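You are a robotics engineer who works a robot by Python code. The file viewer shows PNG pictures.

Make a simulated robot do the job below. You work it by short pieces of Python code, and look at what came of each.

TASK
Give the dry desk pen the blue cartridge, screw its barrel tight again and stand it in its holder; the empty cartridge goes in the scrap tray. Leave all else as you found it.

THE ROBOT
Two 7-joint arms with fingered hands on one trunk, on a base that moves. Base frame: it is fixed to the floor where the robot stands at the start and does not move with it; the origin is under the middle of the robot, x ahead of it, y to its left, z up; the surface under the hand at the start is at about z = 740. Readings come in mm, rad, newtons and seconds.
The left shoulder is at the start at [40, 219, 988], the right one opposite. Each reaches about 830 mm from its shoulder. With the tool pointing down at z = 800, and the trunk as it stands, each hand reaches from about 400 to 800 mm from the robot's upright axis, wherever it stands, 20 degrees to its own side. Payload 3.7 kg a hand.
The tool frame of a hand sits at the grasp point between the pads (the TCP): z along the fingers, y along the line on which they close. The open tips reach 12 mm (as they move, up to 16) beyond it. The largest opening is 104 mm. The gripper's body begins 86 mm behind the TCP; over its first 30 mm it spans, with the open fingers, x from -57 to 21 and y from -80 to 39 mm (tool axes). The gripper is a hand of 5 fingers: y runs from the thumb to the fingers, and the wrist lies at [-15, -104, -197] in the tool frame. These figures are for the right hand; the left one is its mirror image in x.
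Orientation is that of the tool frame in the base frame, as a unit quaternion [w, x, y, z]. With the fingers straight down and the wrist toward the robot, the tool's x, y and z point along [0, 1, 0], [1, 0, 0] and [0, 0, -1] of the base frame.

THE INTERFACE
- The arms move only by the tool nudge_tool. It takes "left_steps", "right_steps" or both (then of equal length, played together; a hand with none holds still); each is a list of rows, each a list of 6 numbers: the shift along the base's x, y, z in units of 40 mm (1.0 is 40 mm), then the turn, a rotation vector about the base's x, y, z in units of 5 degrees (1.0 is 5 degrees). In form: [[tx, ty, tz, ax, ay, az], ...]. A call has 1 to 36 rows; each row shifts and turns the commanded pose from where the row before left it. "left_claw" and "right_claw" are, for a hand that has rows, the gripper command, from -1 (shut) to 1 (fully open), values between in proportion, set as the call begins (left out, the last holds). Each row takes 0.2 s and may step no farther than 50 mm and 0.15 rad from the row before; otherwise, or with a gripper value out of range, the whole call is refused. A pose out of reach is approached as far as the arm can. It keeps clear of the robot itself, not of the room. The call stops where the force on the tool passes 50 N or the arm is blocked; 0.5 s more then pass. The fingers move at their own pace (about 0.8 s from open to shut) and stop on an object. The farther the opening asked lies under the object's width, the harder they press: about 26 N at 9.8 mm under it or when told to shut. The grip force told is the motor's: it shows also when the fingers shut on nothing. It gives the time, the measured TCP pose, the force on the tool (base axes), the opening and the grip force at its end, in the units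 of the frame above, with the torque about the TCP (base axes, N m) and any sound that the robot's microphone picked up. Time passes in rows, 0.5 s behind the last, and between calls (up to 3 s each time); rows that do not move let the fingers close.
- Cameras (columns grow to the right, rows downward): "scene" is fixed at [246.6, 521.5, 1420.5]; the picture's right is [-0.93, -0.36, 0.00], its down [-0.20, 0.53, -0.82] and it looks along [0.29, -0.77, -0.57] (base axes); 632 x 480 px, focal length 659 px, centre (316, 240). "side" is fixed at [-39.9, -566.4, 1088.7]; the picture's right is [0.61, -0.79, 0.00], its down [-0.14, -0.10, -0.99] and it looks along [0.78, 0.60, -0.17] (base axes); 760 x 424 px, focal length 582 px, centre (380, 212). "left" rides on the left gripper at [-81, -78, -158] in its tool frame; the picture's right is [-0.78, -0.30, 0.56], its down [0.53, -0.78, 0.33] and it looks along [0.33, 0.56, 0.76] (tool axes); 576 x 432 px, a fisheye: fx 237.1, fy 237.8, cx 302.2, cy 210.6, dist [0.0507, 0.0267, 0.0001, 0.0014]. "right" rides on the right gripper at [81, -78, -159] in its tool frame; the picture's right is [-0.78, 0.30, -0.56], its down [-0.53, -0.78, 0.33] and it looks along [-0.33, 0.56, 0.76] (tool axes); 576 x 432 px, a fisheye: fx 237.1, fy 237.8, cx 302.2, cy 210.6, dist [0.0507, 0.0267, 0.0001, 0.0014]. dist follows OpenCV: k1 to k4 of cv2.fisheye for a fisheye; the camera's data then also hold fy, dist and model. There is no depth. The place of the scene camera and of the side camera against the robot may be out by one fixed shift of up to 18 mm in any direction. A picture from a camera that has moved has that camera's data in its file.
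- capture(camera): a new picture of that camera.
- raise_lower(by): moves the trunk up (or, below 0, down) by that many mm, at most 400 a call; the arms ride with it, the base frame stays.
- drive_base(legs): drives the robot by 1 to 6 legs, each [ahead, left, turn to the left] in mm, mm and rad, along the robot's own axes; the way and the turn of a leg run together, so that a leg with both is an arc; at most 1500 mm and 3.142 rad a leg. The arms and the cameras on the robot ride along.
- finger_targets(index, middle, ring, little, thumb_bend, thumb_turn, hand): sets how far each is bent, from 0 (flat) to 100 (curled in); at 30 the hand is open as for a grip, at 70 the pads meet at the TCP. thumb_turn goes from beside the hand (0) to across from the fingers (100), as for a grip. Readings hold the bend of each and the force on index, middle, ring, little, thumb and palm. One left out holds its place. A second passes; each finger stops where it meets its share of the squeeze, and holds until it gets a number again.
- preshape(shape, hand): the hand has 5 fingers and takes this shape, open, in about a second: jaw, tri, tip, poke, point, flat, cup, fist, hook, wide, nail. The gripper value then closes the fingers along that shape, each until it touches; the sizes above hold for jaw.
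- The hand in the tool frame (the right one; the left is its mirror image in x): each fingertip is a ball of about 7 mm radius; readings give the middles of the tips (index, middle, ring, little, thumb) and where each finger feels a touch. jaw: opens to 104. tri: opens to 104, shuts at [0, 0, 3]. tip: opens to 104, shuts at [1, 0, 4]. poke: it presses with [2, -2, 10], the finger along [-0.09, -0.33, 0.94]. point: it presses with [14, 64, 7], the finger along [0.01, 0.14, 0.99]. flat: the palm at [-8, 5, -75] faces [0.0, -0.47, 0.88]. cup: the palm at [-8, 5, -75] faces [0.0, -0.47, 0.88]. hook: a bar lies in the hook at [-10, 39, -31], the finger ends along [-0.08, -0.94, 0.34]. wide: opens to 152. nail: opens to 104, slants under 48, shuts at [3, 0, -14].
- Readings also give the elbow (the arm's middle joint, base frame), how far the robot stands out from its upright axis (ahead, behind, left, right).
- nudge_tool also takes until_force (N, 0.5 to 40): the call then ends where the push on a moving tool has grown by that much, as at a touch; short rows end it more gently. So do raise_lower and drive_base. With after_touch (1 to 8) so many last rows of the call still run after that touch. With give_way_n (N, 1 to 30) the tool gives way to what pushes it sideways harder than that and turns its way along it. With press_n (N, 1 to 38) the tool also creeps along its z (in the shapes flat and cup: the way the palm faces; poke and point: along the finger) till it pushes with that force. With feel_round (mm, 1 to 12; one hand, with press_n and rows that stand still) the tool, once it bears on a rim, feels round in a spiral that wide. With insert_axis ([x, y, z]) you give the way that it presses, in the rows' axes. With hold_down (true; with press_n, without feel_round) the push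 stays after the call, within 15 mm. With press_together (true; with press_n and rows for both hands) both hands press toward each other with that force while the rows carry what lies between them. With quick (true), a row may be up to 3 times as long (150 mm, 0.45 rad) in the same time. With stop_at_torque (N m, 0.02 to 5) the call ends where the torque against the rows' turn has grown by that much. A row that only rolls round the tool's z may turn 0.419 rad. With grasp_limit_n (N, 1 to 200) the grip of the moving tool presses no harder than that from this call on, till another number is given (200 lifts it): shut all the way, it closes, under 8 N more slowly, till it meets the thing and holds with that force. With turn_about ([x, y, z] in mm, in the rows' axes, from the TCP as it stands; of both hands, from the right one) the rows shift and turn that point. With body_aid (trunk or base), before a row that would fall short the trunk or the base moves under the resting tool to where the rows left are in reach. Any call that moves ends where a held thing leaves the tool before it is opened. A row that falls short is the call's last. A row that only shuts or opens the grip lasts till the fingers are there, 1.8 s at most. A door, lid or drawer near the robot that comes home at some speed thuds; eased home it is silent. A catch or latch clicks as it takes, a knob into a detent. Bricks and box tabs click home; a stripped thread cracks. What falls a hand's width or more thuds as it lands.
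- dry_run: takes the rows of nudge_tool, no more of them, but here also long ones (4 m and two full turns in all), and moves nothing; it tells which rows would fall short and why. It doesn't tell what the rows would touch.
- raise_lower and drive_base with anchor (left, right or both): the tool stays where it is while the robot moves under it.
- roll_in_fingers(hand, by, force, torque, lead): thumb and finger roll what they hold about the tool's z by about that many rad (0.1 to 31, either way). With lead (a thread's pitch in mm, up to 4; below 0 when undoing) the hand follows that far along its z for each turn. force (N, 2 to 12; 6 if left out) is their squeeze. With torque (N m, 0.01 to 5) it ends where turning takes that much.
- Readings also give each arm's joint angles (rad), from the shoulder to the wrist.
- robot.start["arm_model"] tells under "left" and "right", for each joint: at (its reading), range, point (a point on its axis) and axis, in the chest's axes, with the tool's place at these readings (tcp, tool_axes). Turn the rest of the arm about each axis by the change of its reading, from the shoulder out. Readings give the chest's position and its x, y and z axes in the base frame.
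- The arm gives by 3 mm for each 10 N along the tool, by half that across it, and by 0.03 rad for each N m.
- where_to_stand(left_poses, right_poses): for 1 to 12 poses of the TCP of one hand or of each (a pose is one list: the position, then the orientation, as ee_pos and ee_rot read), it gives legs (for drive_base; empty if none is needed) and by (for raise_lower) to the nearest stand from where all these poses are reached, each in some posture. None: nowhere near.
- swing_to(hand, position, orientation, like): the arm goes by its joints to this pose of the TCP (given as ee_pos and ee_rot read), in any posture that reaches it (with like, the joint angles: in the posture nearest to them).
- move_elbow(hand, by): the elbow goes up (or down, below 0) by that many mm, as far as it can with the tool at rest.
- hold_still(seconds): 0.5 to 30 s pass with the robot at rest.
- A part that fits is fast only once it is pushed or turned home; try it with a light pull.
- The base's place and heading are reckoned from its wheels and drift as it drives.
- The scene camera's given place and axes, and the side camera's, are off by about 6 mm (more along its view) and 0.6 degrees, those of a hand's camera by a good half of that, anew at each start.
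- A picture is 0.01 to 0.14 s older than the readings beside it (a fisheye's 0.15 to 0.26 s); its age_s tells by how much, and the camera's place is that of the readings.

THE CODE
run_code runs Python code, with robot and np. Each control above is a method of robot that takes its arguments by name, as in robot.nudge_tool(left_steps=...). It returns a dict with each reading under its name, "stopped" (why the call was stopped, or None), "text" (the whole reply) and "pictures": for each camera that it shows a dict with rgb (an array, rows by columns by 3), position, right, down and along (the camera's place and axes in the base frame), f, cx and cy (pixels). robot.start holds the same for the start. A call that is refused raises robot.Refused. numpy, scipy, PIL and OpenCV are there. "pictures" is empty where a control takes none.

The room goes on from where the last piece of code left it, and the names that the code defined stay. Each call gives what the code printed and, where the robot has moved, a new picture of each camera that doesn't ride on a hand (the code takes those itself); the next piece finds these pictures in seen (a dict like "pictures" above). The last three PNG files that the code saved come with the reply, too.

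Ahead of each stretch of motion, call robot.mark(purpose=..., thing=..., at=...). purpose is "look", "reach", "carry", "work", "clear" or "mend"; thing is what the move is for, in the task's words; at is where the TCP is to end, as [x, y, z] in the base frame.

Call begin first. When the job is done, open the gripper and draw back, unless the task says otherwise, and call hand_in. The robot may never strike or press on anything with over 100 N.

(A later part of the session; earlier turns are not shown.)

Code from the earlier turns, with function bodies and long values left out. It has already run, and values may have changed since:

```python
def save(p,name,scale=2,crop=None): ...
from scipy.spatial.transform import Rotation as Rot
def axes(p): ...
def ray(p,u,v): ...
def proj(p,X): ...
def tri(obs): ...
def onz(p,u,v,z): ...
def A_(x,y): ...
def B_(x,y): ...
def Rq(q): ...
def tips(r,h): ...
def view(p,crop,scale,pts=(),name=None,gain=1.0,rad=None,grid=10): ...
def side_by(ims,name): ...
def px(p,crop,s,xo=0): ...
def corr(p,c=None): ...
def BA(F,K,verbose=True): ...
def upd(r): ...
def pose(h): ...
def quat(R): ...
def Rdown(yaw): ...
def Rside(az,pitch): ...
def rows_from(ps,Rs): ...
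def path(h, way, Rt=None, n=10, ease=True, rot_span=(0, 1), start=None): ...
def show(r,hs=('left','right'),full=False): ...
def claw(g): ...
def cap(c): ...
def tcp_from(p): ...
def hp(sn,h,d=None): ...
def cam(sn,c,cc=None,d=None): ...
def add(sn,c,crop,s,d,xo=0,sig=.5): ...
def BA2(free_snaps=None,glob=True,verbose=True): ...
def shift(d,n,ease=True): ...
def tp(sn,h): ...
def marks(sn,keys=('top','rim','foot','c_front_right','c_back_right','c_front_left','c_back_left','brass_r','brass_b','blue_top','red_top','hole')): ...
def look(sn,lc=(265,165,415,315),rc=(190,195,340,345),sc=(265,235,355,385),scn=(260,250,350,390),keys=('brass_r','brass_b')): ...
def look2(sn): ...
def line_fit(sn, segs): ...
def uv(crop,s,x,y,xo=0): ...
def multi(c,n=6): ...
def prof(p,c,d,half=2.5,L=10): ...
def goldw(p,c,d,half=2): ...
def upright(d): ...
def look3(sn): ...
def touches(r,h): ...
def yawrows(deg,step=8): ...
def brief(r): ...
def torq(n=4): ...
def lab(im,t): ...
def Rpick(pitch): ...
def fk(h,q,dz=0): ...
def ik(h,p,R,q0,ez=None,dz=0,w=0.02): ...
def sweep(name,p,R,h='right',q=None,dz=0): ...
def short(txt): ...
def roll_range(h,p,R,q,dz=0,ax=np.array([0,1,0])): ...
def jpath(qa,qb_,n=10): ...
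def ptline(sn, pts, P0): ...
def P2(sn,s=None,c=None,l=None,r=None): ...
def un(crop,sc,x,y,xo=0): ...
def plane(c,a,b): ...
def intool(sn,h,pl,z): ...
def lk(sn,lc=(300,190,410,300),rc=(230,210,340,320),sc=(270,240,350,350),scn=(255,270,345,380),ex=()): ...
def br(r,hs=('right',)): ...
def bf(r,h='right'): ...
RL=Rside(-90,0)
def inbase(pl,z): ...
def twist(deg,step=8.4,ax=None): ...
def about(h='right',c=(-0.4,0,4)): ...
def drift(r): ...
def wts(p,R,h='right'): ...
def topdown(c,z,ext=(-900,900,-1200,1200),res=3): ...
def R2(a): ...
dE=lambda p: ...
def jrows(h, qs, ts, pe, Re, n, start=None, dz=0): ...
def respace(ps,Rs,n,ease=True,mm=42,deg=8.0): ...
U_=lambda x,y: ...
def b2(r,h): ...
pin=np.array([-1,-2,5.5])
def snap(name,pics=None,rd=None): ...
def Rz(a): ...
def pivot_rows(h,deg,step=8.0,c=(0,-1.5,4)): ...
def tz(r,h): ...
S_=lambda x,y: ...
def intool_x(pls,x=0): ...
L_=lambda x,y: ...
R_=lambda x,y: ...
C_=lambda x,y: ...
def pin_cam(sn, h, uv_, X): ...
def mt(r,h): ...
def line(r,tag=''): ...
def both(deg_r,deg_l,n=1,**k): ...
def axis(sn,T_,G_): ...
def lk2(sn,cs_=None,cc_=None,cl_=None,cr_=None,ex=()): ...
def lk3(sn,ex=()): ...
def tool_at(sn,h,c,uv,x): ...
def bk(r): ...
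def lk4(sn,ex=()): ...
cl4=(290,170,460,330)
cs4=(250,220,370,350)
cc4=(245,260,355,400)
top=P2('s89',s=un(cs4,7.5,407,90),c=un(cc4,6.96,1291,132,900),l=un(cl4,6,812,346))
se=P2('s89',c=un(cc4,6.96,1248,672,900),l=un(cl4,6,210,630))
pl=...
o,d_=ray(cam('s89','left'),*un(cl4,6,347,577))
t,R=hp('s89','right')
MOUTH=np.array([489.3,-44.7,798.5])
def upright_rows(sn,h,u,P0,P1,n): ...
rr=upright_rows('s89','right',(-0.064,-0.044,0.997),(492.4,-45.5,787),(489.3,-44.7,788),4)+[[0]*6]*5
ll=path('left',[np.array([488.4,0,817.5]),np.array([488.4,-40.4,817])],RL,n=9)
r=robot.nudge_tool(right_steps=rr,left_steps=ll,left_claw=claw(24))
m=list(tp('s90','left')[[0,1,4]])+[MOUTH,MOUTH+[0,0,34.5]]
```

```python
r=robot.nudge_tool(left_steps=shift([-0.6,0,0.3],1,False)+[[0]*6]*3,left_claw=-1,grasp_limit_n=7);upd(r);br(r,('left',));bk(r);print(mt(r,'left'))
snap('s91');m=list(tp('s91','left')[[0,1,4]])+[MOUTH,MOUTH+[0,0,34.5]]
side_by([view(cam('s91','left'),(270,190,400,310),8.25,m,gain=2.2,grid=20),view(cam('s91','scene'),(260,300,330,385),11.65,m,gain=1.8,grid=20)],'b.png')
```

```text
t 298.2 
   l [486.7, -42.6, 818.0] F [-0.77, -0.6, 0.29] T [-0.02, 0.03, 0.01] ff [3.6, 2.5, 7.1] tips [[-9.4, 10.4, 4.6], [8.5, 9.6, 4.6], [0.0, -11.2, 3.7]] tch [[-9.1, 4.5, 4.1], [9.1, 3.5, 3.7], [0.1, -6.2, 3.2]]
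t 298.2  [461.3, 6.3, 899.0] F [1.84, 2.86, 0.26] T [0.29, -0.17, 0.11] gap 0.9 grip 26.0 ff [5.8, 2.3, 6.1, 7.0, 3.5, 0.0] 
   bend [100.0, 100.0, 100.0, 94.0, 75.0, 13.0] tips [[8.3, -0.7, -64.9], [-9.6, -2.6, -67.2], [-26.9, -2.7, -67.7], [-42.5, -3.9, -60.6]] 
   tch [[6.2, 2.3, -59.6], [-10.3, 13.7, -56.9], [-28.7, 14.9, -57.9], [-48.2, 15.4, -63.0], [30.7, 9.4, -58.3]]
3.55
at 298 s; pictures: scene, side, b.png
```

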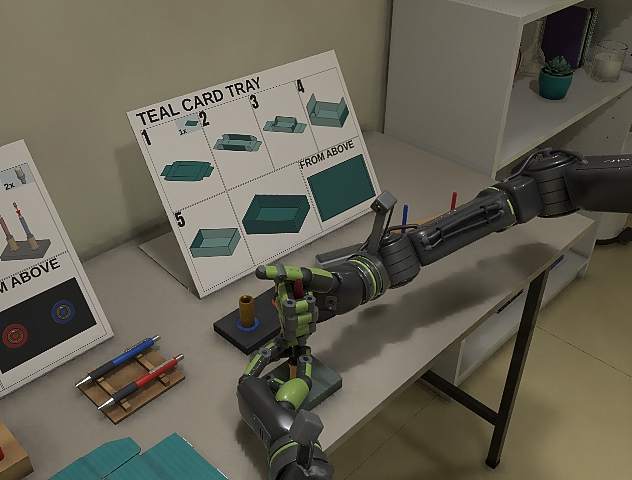

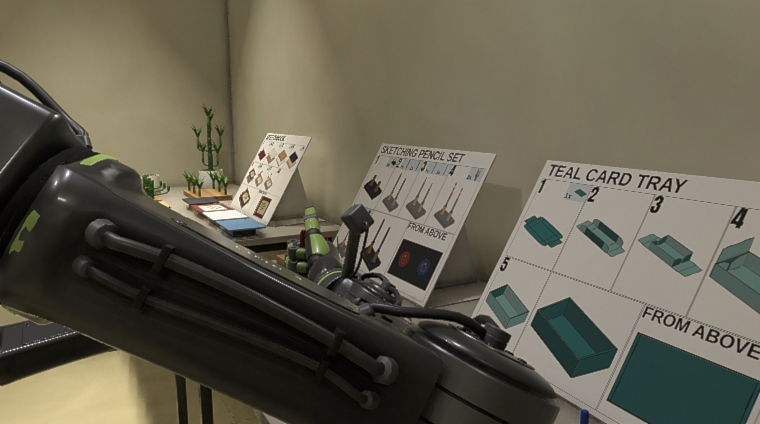

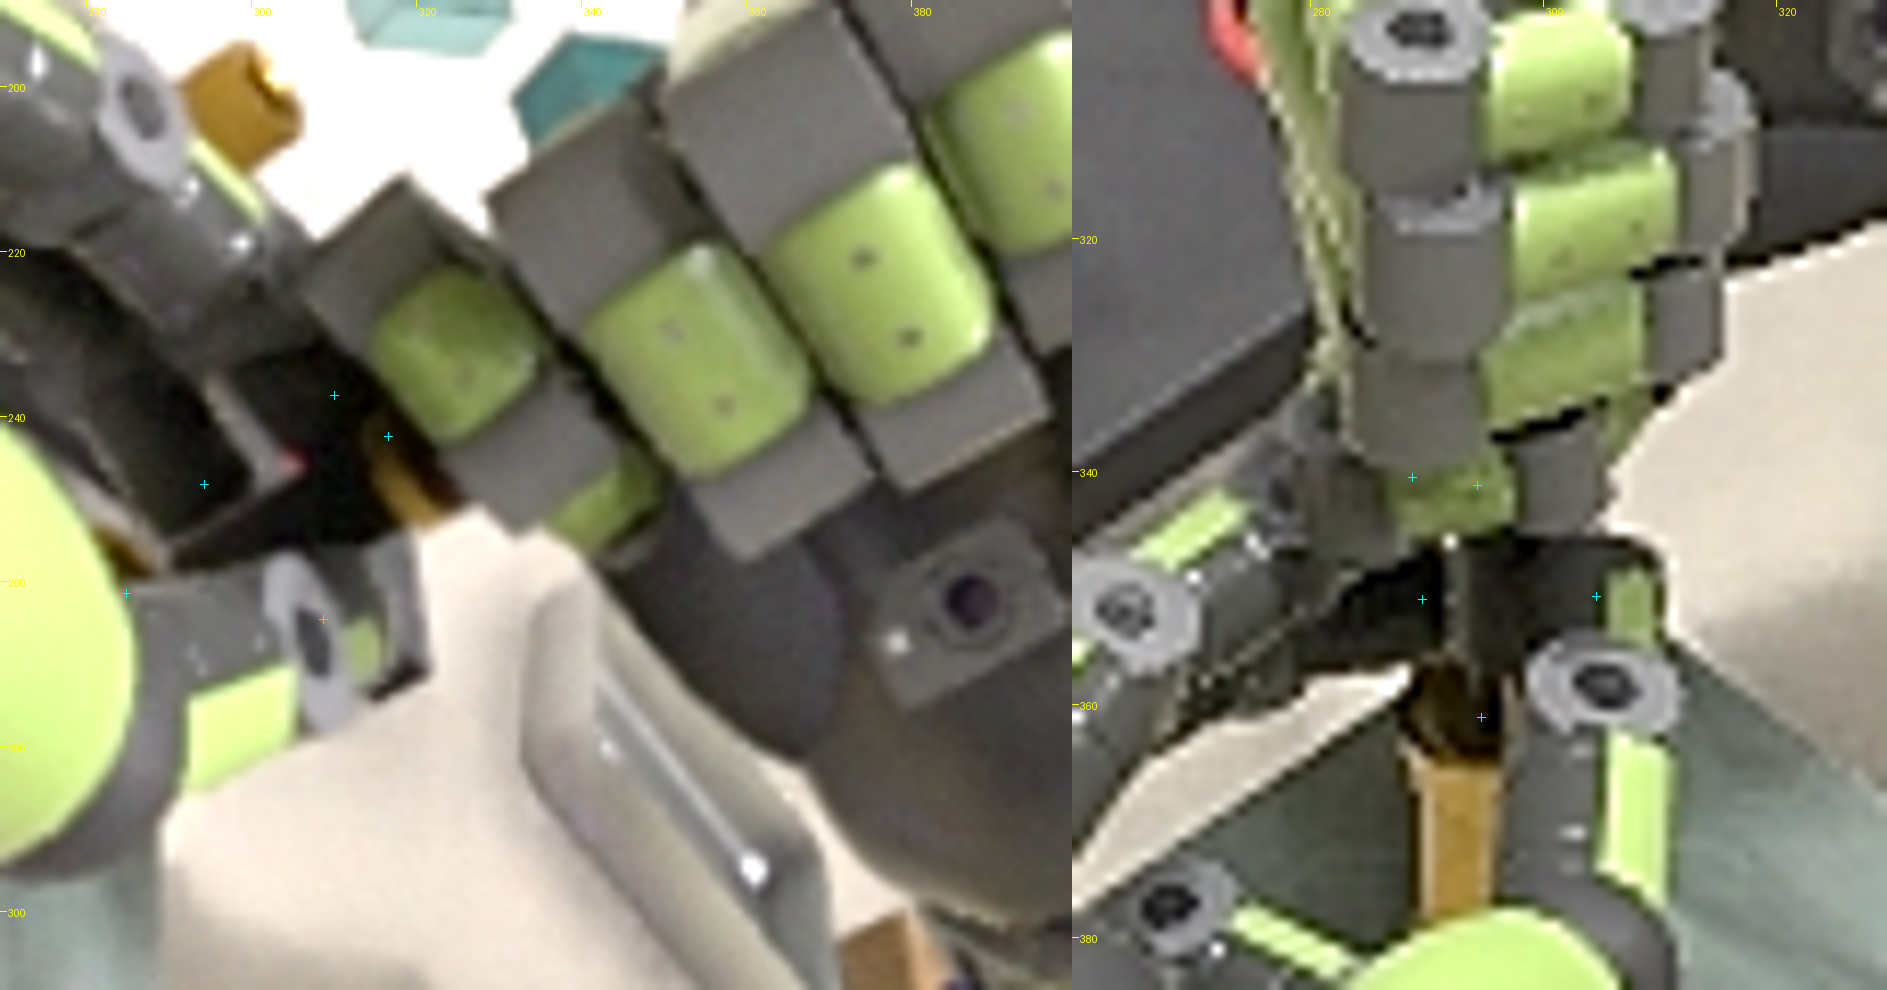

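```python
robot.mark(purpose='work',thing='desk pen barrel (break the thread loose)',at=[447,1,915])
r=robot.nudge_tool(right_steps=shift([1.2,2.0,16],4),left_steps=shift([0.6,1.7,16],4));upd(r);br(r,('left',));bk(r)
CR=(-18,9.0,-57)
def twist2(dr,dl,n,**k):
    a=pivot_rows('right',dr,abs(dr)/n+1e-6,CR) if dr else [[0]*6]*n
    b=pivot_rows('left',dl,abs(dl)/n+1e-6,(0,-1.0,3.3)) if dl else [[0]*6]*n
    r=robot.nudge_tool(right_steps=a,left_steps=b,**k);upd(r);return r
def Tz(r):
    p,R=pose('right');c=R.apply(CR)/1000;F=np.array(r['right_contact_force'])
    return round(r['left_torque'][2],3),round(r['right_torque'][2]-np.cross(c,F)[2],3)
print('Tz',Tz(r))
if abs(mt(r,'left')-3.5)<0.9:
    r=robot.nudge_tool(left_steps=[[0]*6],left_claw=-1,grasp_limit_n=200);upd(r);br(r,('left',));print(mt(r,'left'),Tz(r))
    if abs(mt(r,'left')-3.5)<0.9:
        r=twist2(15,-15,3);br(r,('left',));bk(r);print('m',mt(r,'left'),'Tz',Tz(r))
    r=robot.nudge_tool(left_steps=[[0]*6]*2,grasp_limit_n=7);upd(r);br(r,('left',));bk(r);print('m',mt(r,'left'),'Tz',Tz(r))
snap('s92');m=list(tp('s92','left')[[0,1,4]])+[MOUTH]
side_by([view(cam('s92','left'),(270,190,400,310),8.25,m,gain=2.2,grid=20),view(cam('s92','scene'),(255,285,335,385),9.9,m,gain=1.8,grid=20)],'b.png')
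```

```text
t 299.5 
   l [488.1, -41.6, 832.8] F [-0.7, -3.3, 0.6] T [0.03, -0.01, 0.02] ff [3.4, 1.8, 6.2] tips [[-9.4, 10.4, 4.6], [9.0, 8.8, 3.0], [0.0, -11.2, 3.7]] tch [[-8.6, 4.0, 4.8], [8.8, 3.9, 5.0], [0.6, -7.3, 4.0]]
t 299.5  [464.1, 7.3, 913.8] F [1.6, 2.5, -1.0] T [0.19, -0.1, 0.1] gap 0.6 grip 26.2 ff [5.9, 1.8, 5.7, 6.0, 2.6, 0.1] 
   bend [100.0, 100.0, 100.0, 95.0, 75.0, 13.0] tips [[8.3, -0.7, -64.9], [-9.6, -2.6, -67.2], [-27.6, -3.6, -68.6], [-43.0, -4.3, -62.5]] 
   tch [[6.2, 1.3, -60.7], [-9.5, 13.9, -56.7], [-29.2, 13.4, -58.6], [-48.0, 14.8, -63.8], [30.6, 9.6, -59.0]]
Tz (0.02, np.float64(-0.04))
at 299 s; pictures: scene, side, b.png
```

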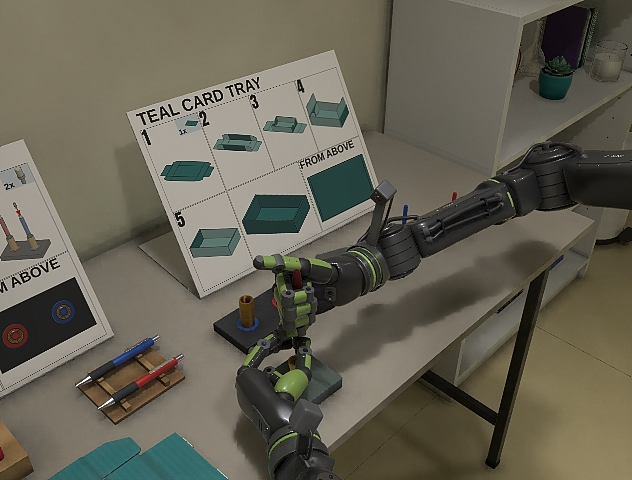

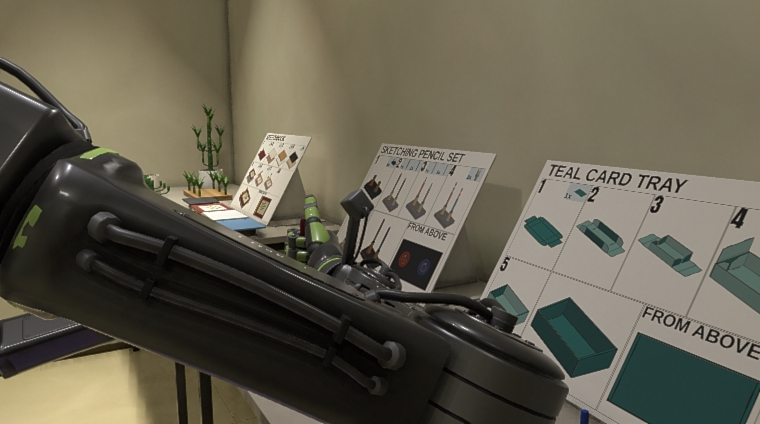

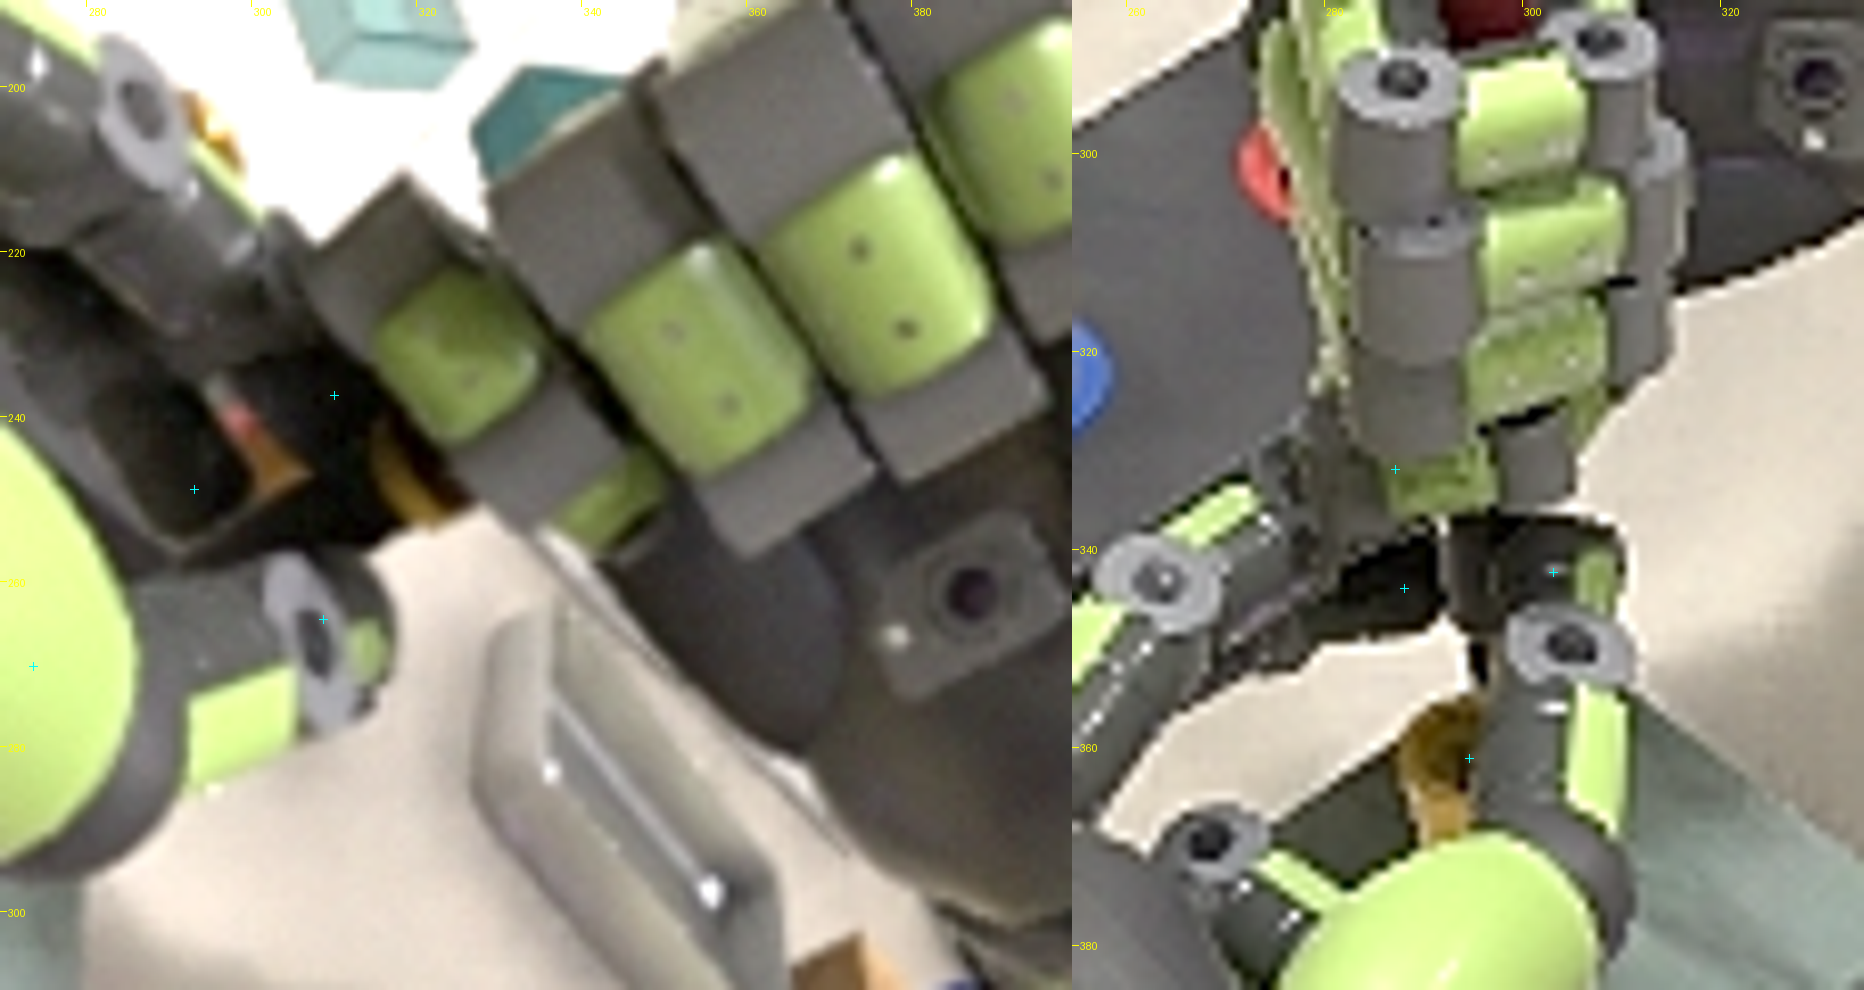

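```python
r=robot.nudge_tool(left_steps=[[0]*6]+shift([-0.8,-3.0,-0.7],2,False),left_claw=claw(17));upd(r);br(r,('left',));bk(r)
snap('s93');m=list(tp('s93','left')[[0,1,4]])+[MOUTH]
side_by([view(cam('s93','left'),(270,190,400,310),8.25,m,gain=2.2,grid=20),view(cam('s93','scene'),(255,285,335,385),9.9,m,gain=1.8,grid=20)],'a.png')
r=robot.nudge_tool(left_steps=[[0]*6]*2,left_claw=-1,grasp_limit_n=7);upd(r);br(r,('left',));bk(r);print(mt(r,'left'))
snap('s94');m=list(tp('s94','left')[[0,1,4]])+[MOUTH]
side_by([view(cam('s94','left'),(270,190,400,310),8.25,m,gain=2.2,grid=20),view(cam('s94','scene'),(255,285,335,385),9.9,m,gain=1.8,grid=20)],'b.png')
```

```text
t 301.2 
   l [489.0, -45.1, 832.6] F [-0.1, -0.4, 0.2] T [0.0, -0.02, 0.01] ff [0.0, 0.0, 0.0] tips [[-9.5, 14.4, 4.1], [9.5, 15.0, 4.4], [0.3, -16.1, 3.2]] tch []
t 301.2  [463.1, 6.8, 913.2] F [0.1, -0.6, -1.1] T [0.02, 0.02, -0.01] gap 0.0 grip 25.6 ff [6.0, 2.2, 5.7, 3.9, 0.9, 0.0] 
   bend [100.0, 100.0, 100.0, 98.0, 75.0, 13.0] tips [[8.3, -0.7, -64.9], [-9.4, -2.6, -68.9], [-26.5, -5.2, -71.4], [-44.0, -5.3, -65.3]] 
   tch [[5.7, 2.5, -59.9], [-10.4, -0.5, -63.5], [-27.6, 12.5, -60.3], [-43.8, -1.4, -64.1], [31.1, 11.0, -56.9]]
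t 302.7 
   l [488.6, -44.9, 832.5] F [-0.45, 0.1, -0.15] T [-0.02, 0.02, -0.01] ff [0.0, 0.0, 0.0] tips [[-8.1, 2.3, 4.1], [9.8, 4.0, 3.1], [0.0, -6.5, 1.9]] tch []
t 302.7  [463.1, 6.6, 913.1] F [0.39, -0.19, -0.29] T [-0.01, -0.07, 0.01] gap 0.0 grip 17.7 ff [5.7, 2.9, 5.0, 3.0, 0.2, 0.0] 
   bend [100.0, 100.0, 100.0, 100.0, 80.0, 13.0] tips [[7.2, -0.8, -65.4], [-9.4, -2.6, -68.9], [-26.8, -5.3, -72.8], [-44.2, -7.9, -67.3]] 
   tch [[5.9, 1.3, -60.1], [-10.7, 0.3, -63.6], [-27.7, 12.4, -62.5], [-43.4, -2.5, -66.9], None]
99.0
at 303 s; pictures: scene, side, a.png, b.png
```

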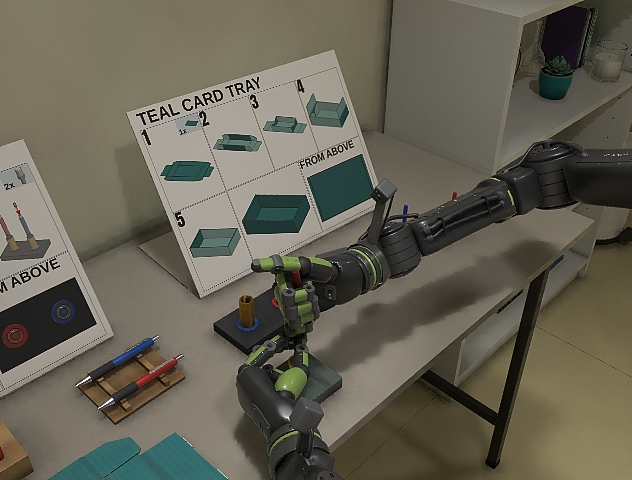

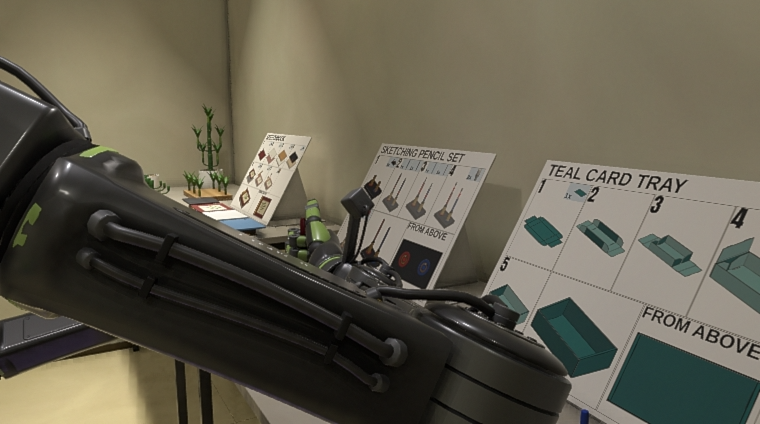

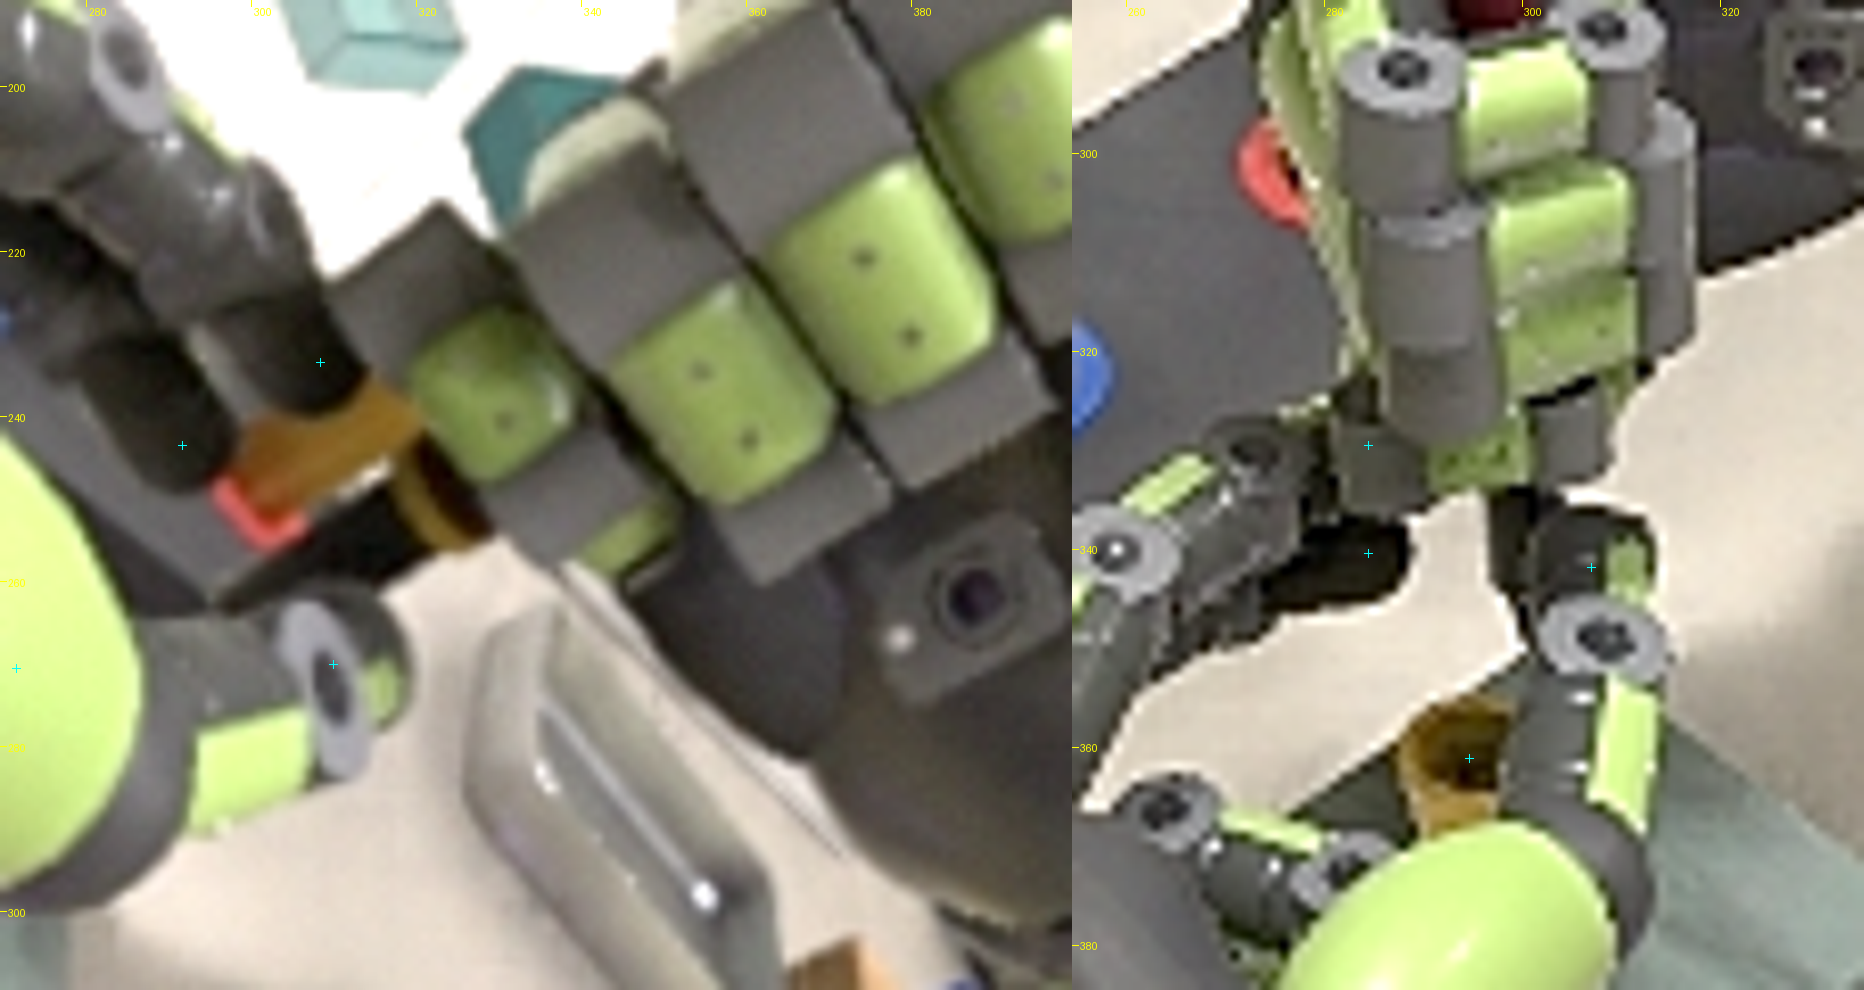

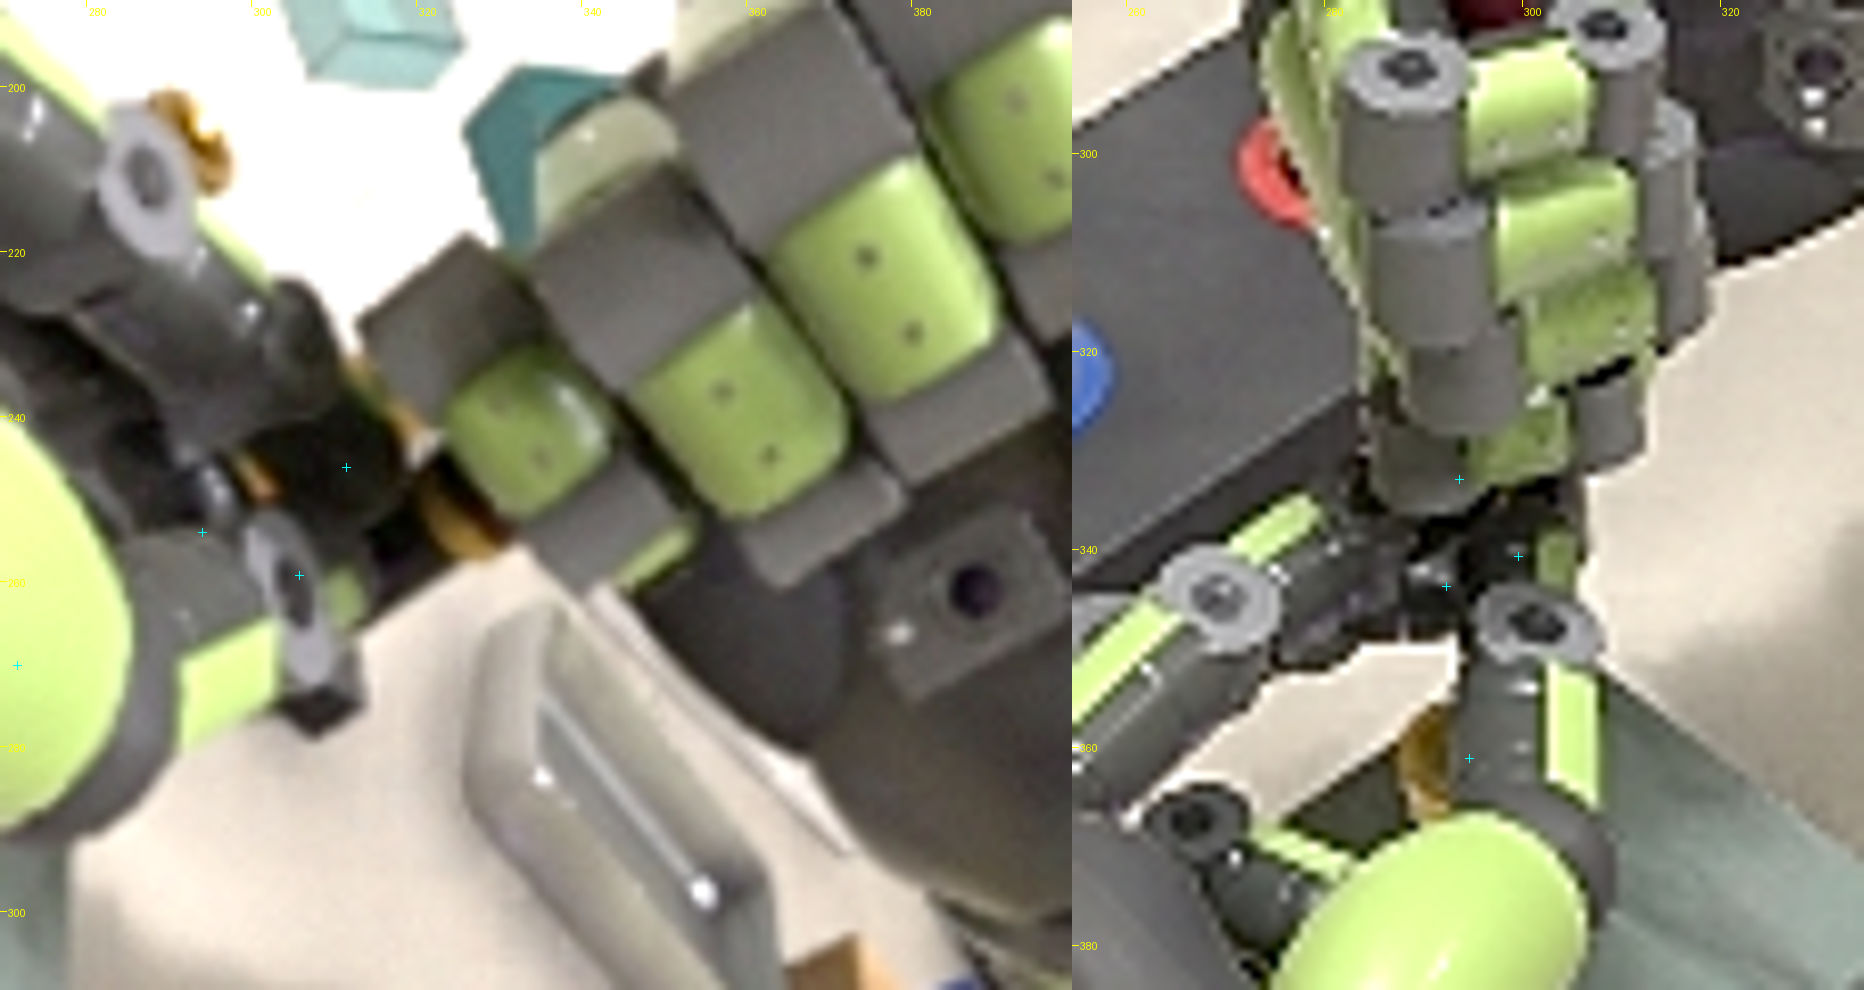

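```python
robot.mark(purpose='mend',thing='desk pen back into its holder',at=[488,5,825])
r=robot.nudge_tool(left_steps=shift([0,50,-8],5),left_claw=claw(24));upd(r);bk(r)
snap('s95');m=[MOUTH]
cl5=(280,160,470,320);cc5=(255,255,345,385)
side_by([view(cam('s95','left'),cl5,6,m,gain=2.0,grid=20),view(cam('s95','scene'),cc5,7.4,m,gain=1.8,grid=20)],'b.png')
```

```text
t 304.3  [463.8, 8.4, 913.3] F [-1.0, 0.3, 0.0] T [0.01, 0.0, 0.0] gap 0.0 grip 18.0 ff [5.8, 3.1, 4.3, 2.8, 0.2, 0.0] 
   bend [100.0, 100.0, 100.0, 100.0, 82.0, 13.0] tips [[7.3, -2.2, -66.4], [-9.4, -2.6, -68.9], [-26.8, -5.3, -72.8], [-43.0, -7.8, -69.4]] 
   tch [[5.8, 0.5, -60.2], [-10.5, -0.3, -64.3], [-28.0, 11.4, -61.9], [-45.0, 10.1, -67.4], None]
at 304 s; pictures: scene, side, b.png
```

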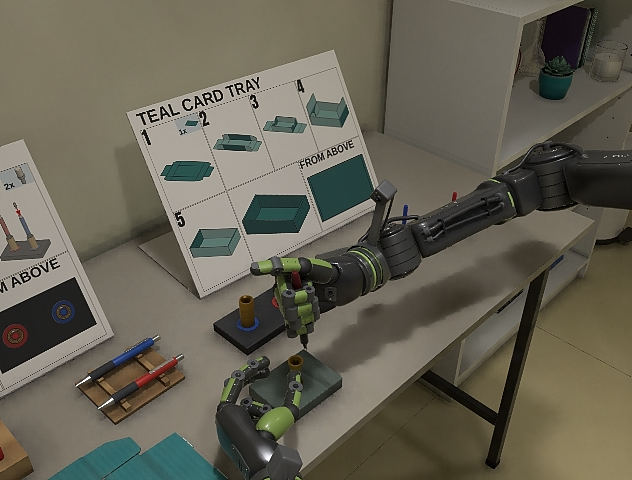

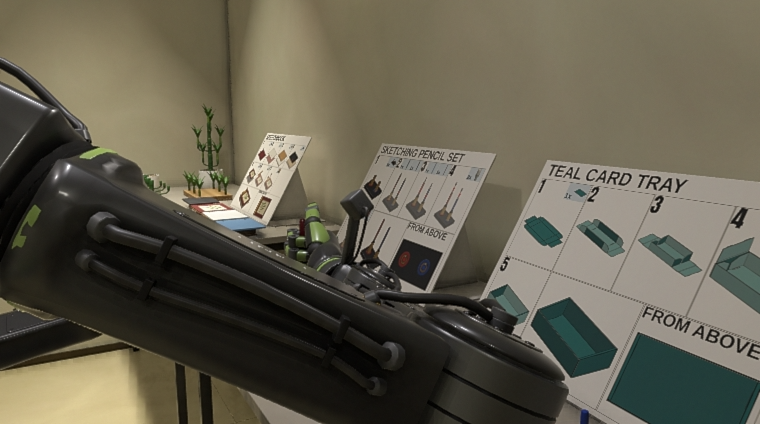

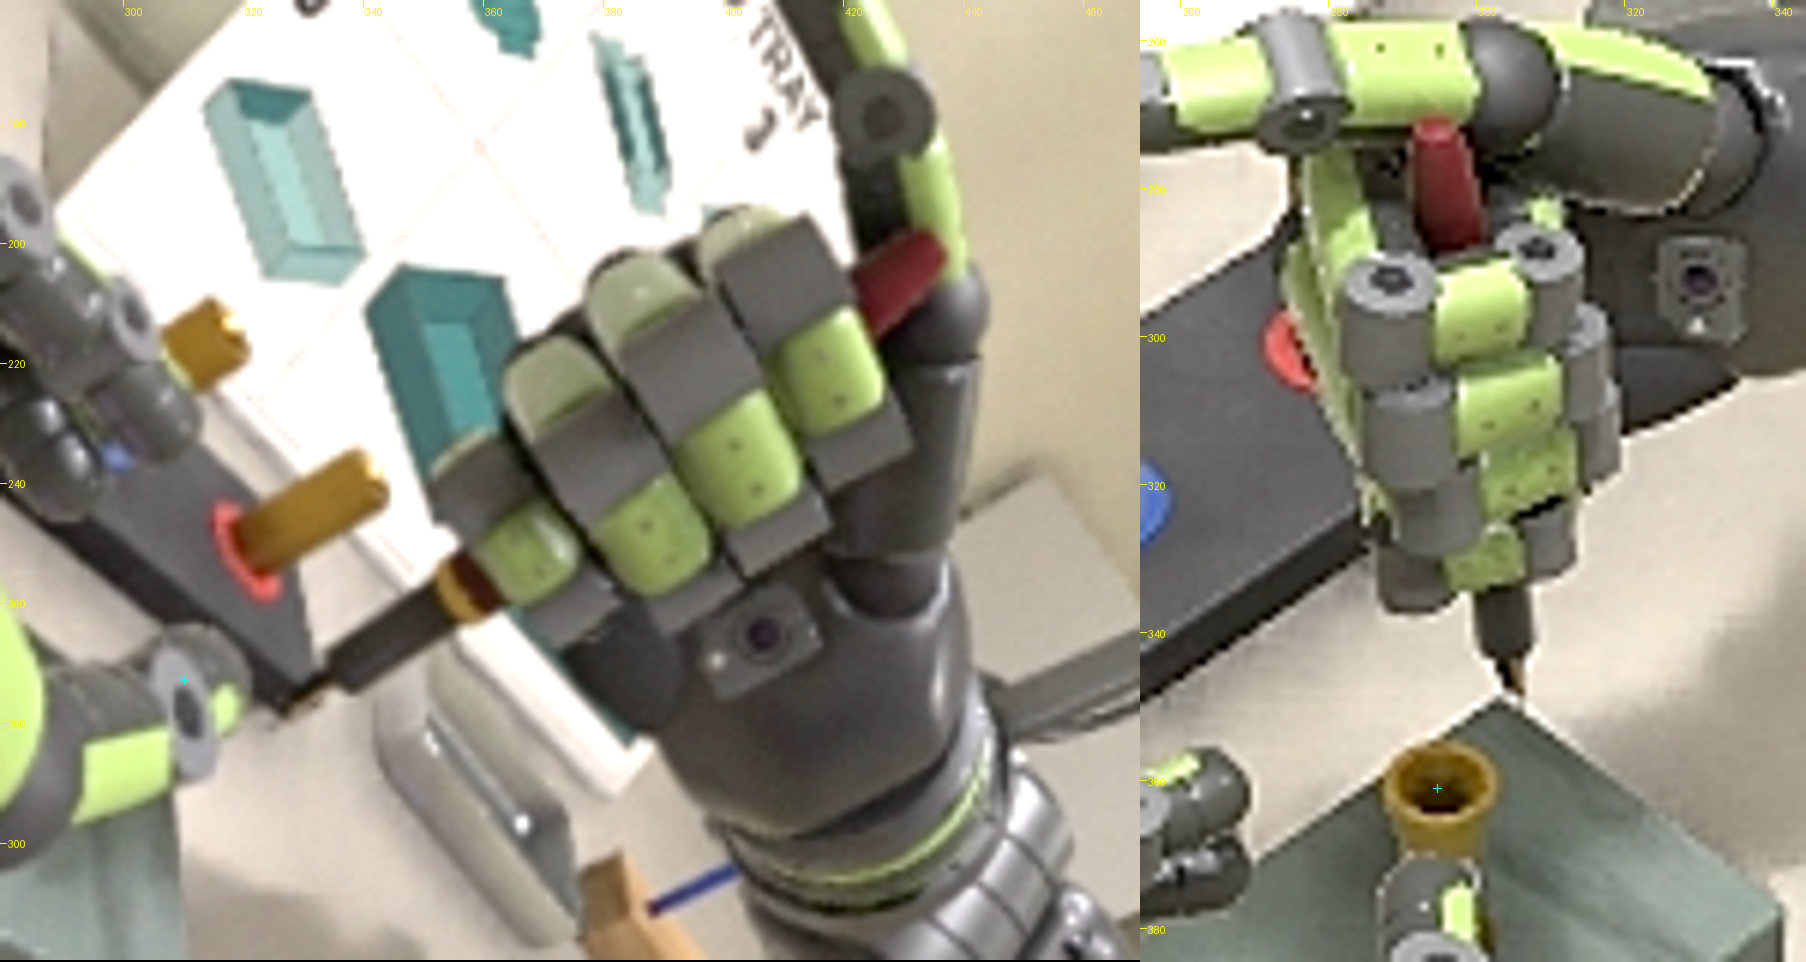

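```python
top=P2('s95',c=un(cc5,7.4,1434,127,1140),l=un(cl5,6,933,245))
se=P2('s95',c=un(cc5,7.4,1505,645,1140),l=un(cl5,6,340,672))
nb=P2('s95',c=un(cc5,7.4,1522,703,1140),l=un(cl5,6,275,727))
print(top,se,nb,np.linalg.norm(top[0]-se[0]),np.linalg.norm(nb[0]-se[0]))
t,R=hp('s95','right')
for X in(top[0],se[0],nb[0]):print(R.inv().apply(X-t).round(1))
print('touch-based',[(t+R.apply(x)).round(1) for x in[(6,5,-55.5),(-28,5.2,-61.5),(-45,3.8,-66)]])
view(cam('s95','side'),(270,190,360,290),9,[top[0]],gain=1.8,grid=10,name='c.png')
print('mouth',onz(cam('s95','scene'),*un(cc5,7.4,1441,782,1140),798.3))
```

```text
(array([488.4, -46.5, 940.6]), [0.2, 0.2]) (array([483. , -61.2, 819.6]), [0.2, 0.2]) (array([481.4, -66. , 802. ]), [0.5, 0.5]) 122.00922096300755 18.31283702761538
[ 32.3   8.8 -54.5]
[-87.1  -1.2 -77.6]
[-104.2   -4.2  -83.4]
touch-based [array([484.6, -46.2, 914.3]), array([485.9, -49. , 879.9]), array([485.4, -52.3, 862.6])]
mouth [489.4 -46.6 798.3]
at 304 s; pictures: c.png
```

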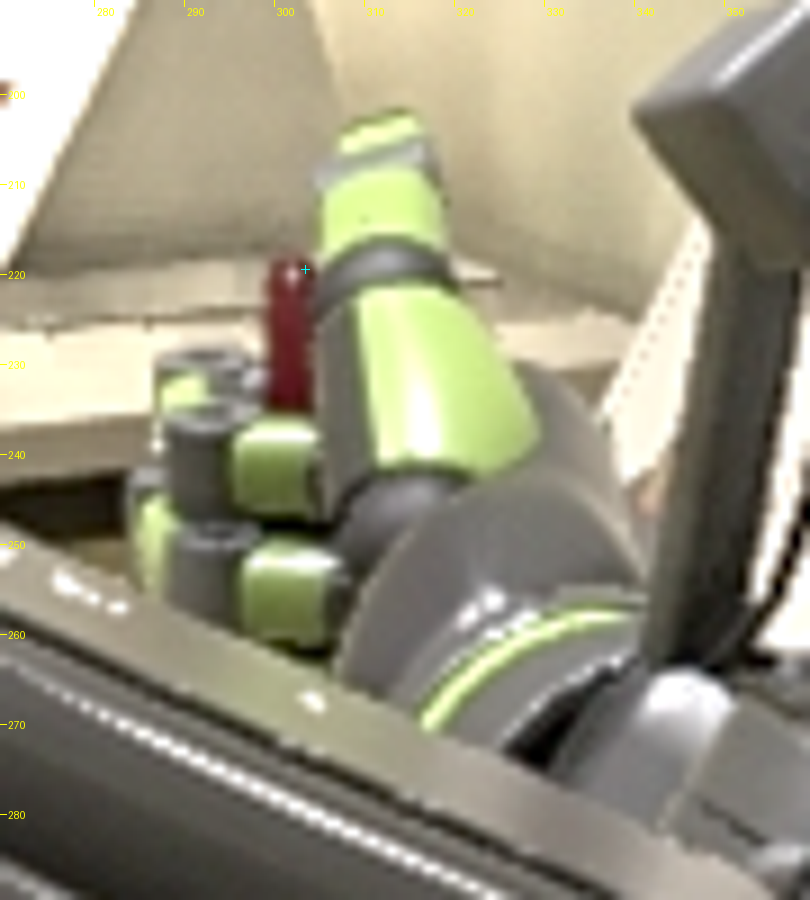

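```python
MOUTH=np.array([489.4,-46.6,798.5])
rr=upright_rows('s95','right',(5.4,14.7,121),(481,-61.8,804),(489.4,-46.6,803.5),6)
r=robot.nudge_tool(right_steps=rr);upd(r);bk(r);print(r['right_joint angles'],r['right_elbow'])
snap('s96');m=[MOUTH,MOUTH+[0,0,23],MOUTH+[0,0,144]]
side_by([view(cam('s96','left'),cl5,6,m,gain=2.0,grid=20),view(cam('s96','scene'),cc5,7.4,m,gain=1.8,grid=20)],'b.png')
view(cam('s96','side'),(260,190,360,350),6,m,gain=1.8,grid=10,name='c.png');
```

```text
t 305.9  [464.9, 7.9, 919.8] F [0.2, 0.1, 0.6] T [-0.02, -0.03, 0.02] gap 0.0 grip 18.1 ff [5.9, 3.0, 4.2, 2.8, 0.2, 0.0] 
   bend [100.0, 100.0, 100.0, 100.0, 82.0, 13.0] tips [[7.3, -2.2, -66.4], [-9.4, -2.6, -68.9], [-26.8, -5.3, -72.8], [-43.0, -7.8, -69.4]] 
   tch [[5.8, 0.7, -59.7], [-10.6, 0.0, -63.5], [-28.2, 10.7, -62.1], [-46.3, 10.1, -67.3], None]
[0.775, 0.724, -1.148, 1.705, 0.147, 0.417, 2.475] [218.1, -412.3, 893.2]
at 306 s; pictures: scene, side, b.png, c.png
```

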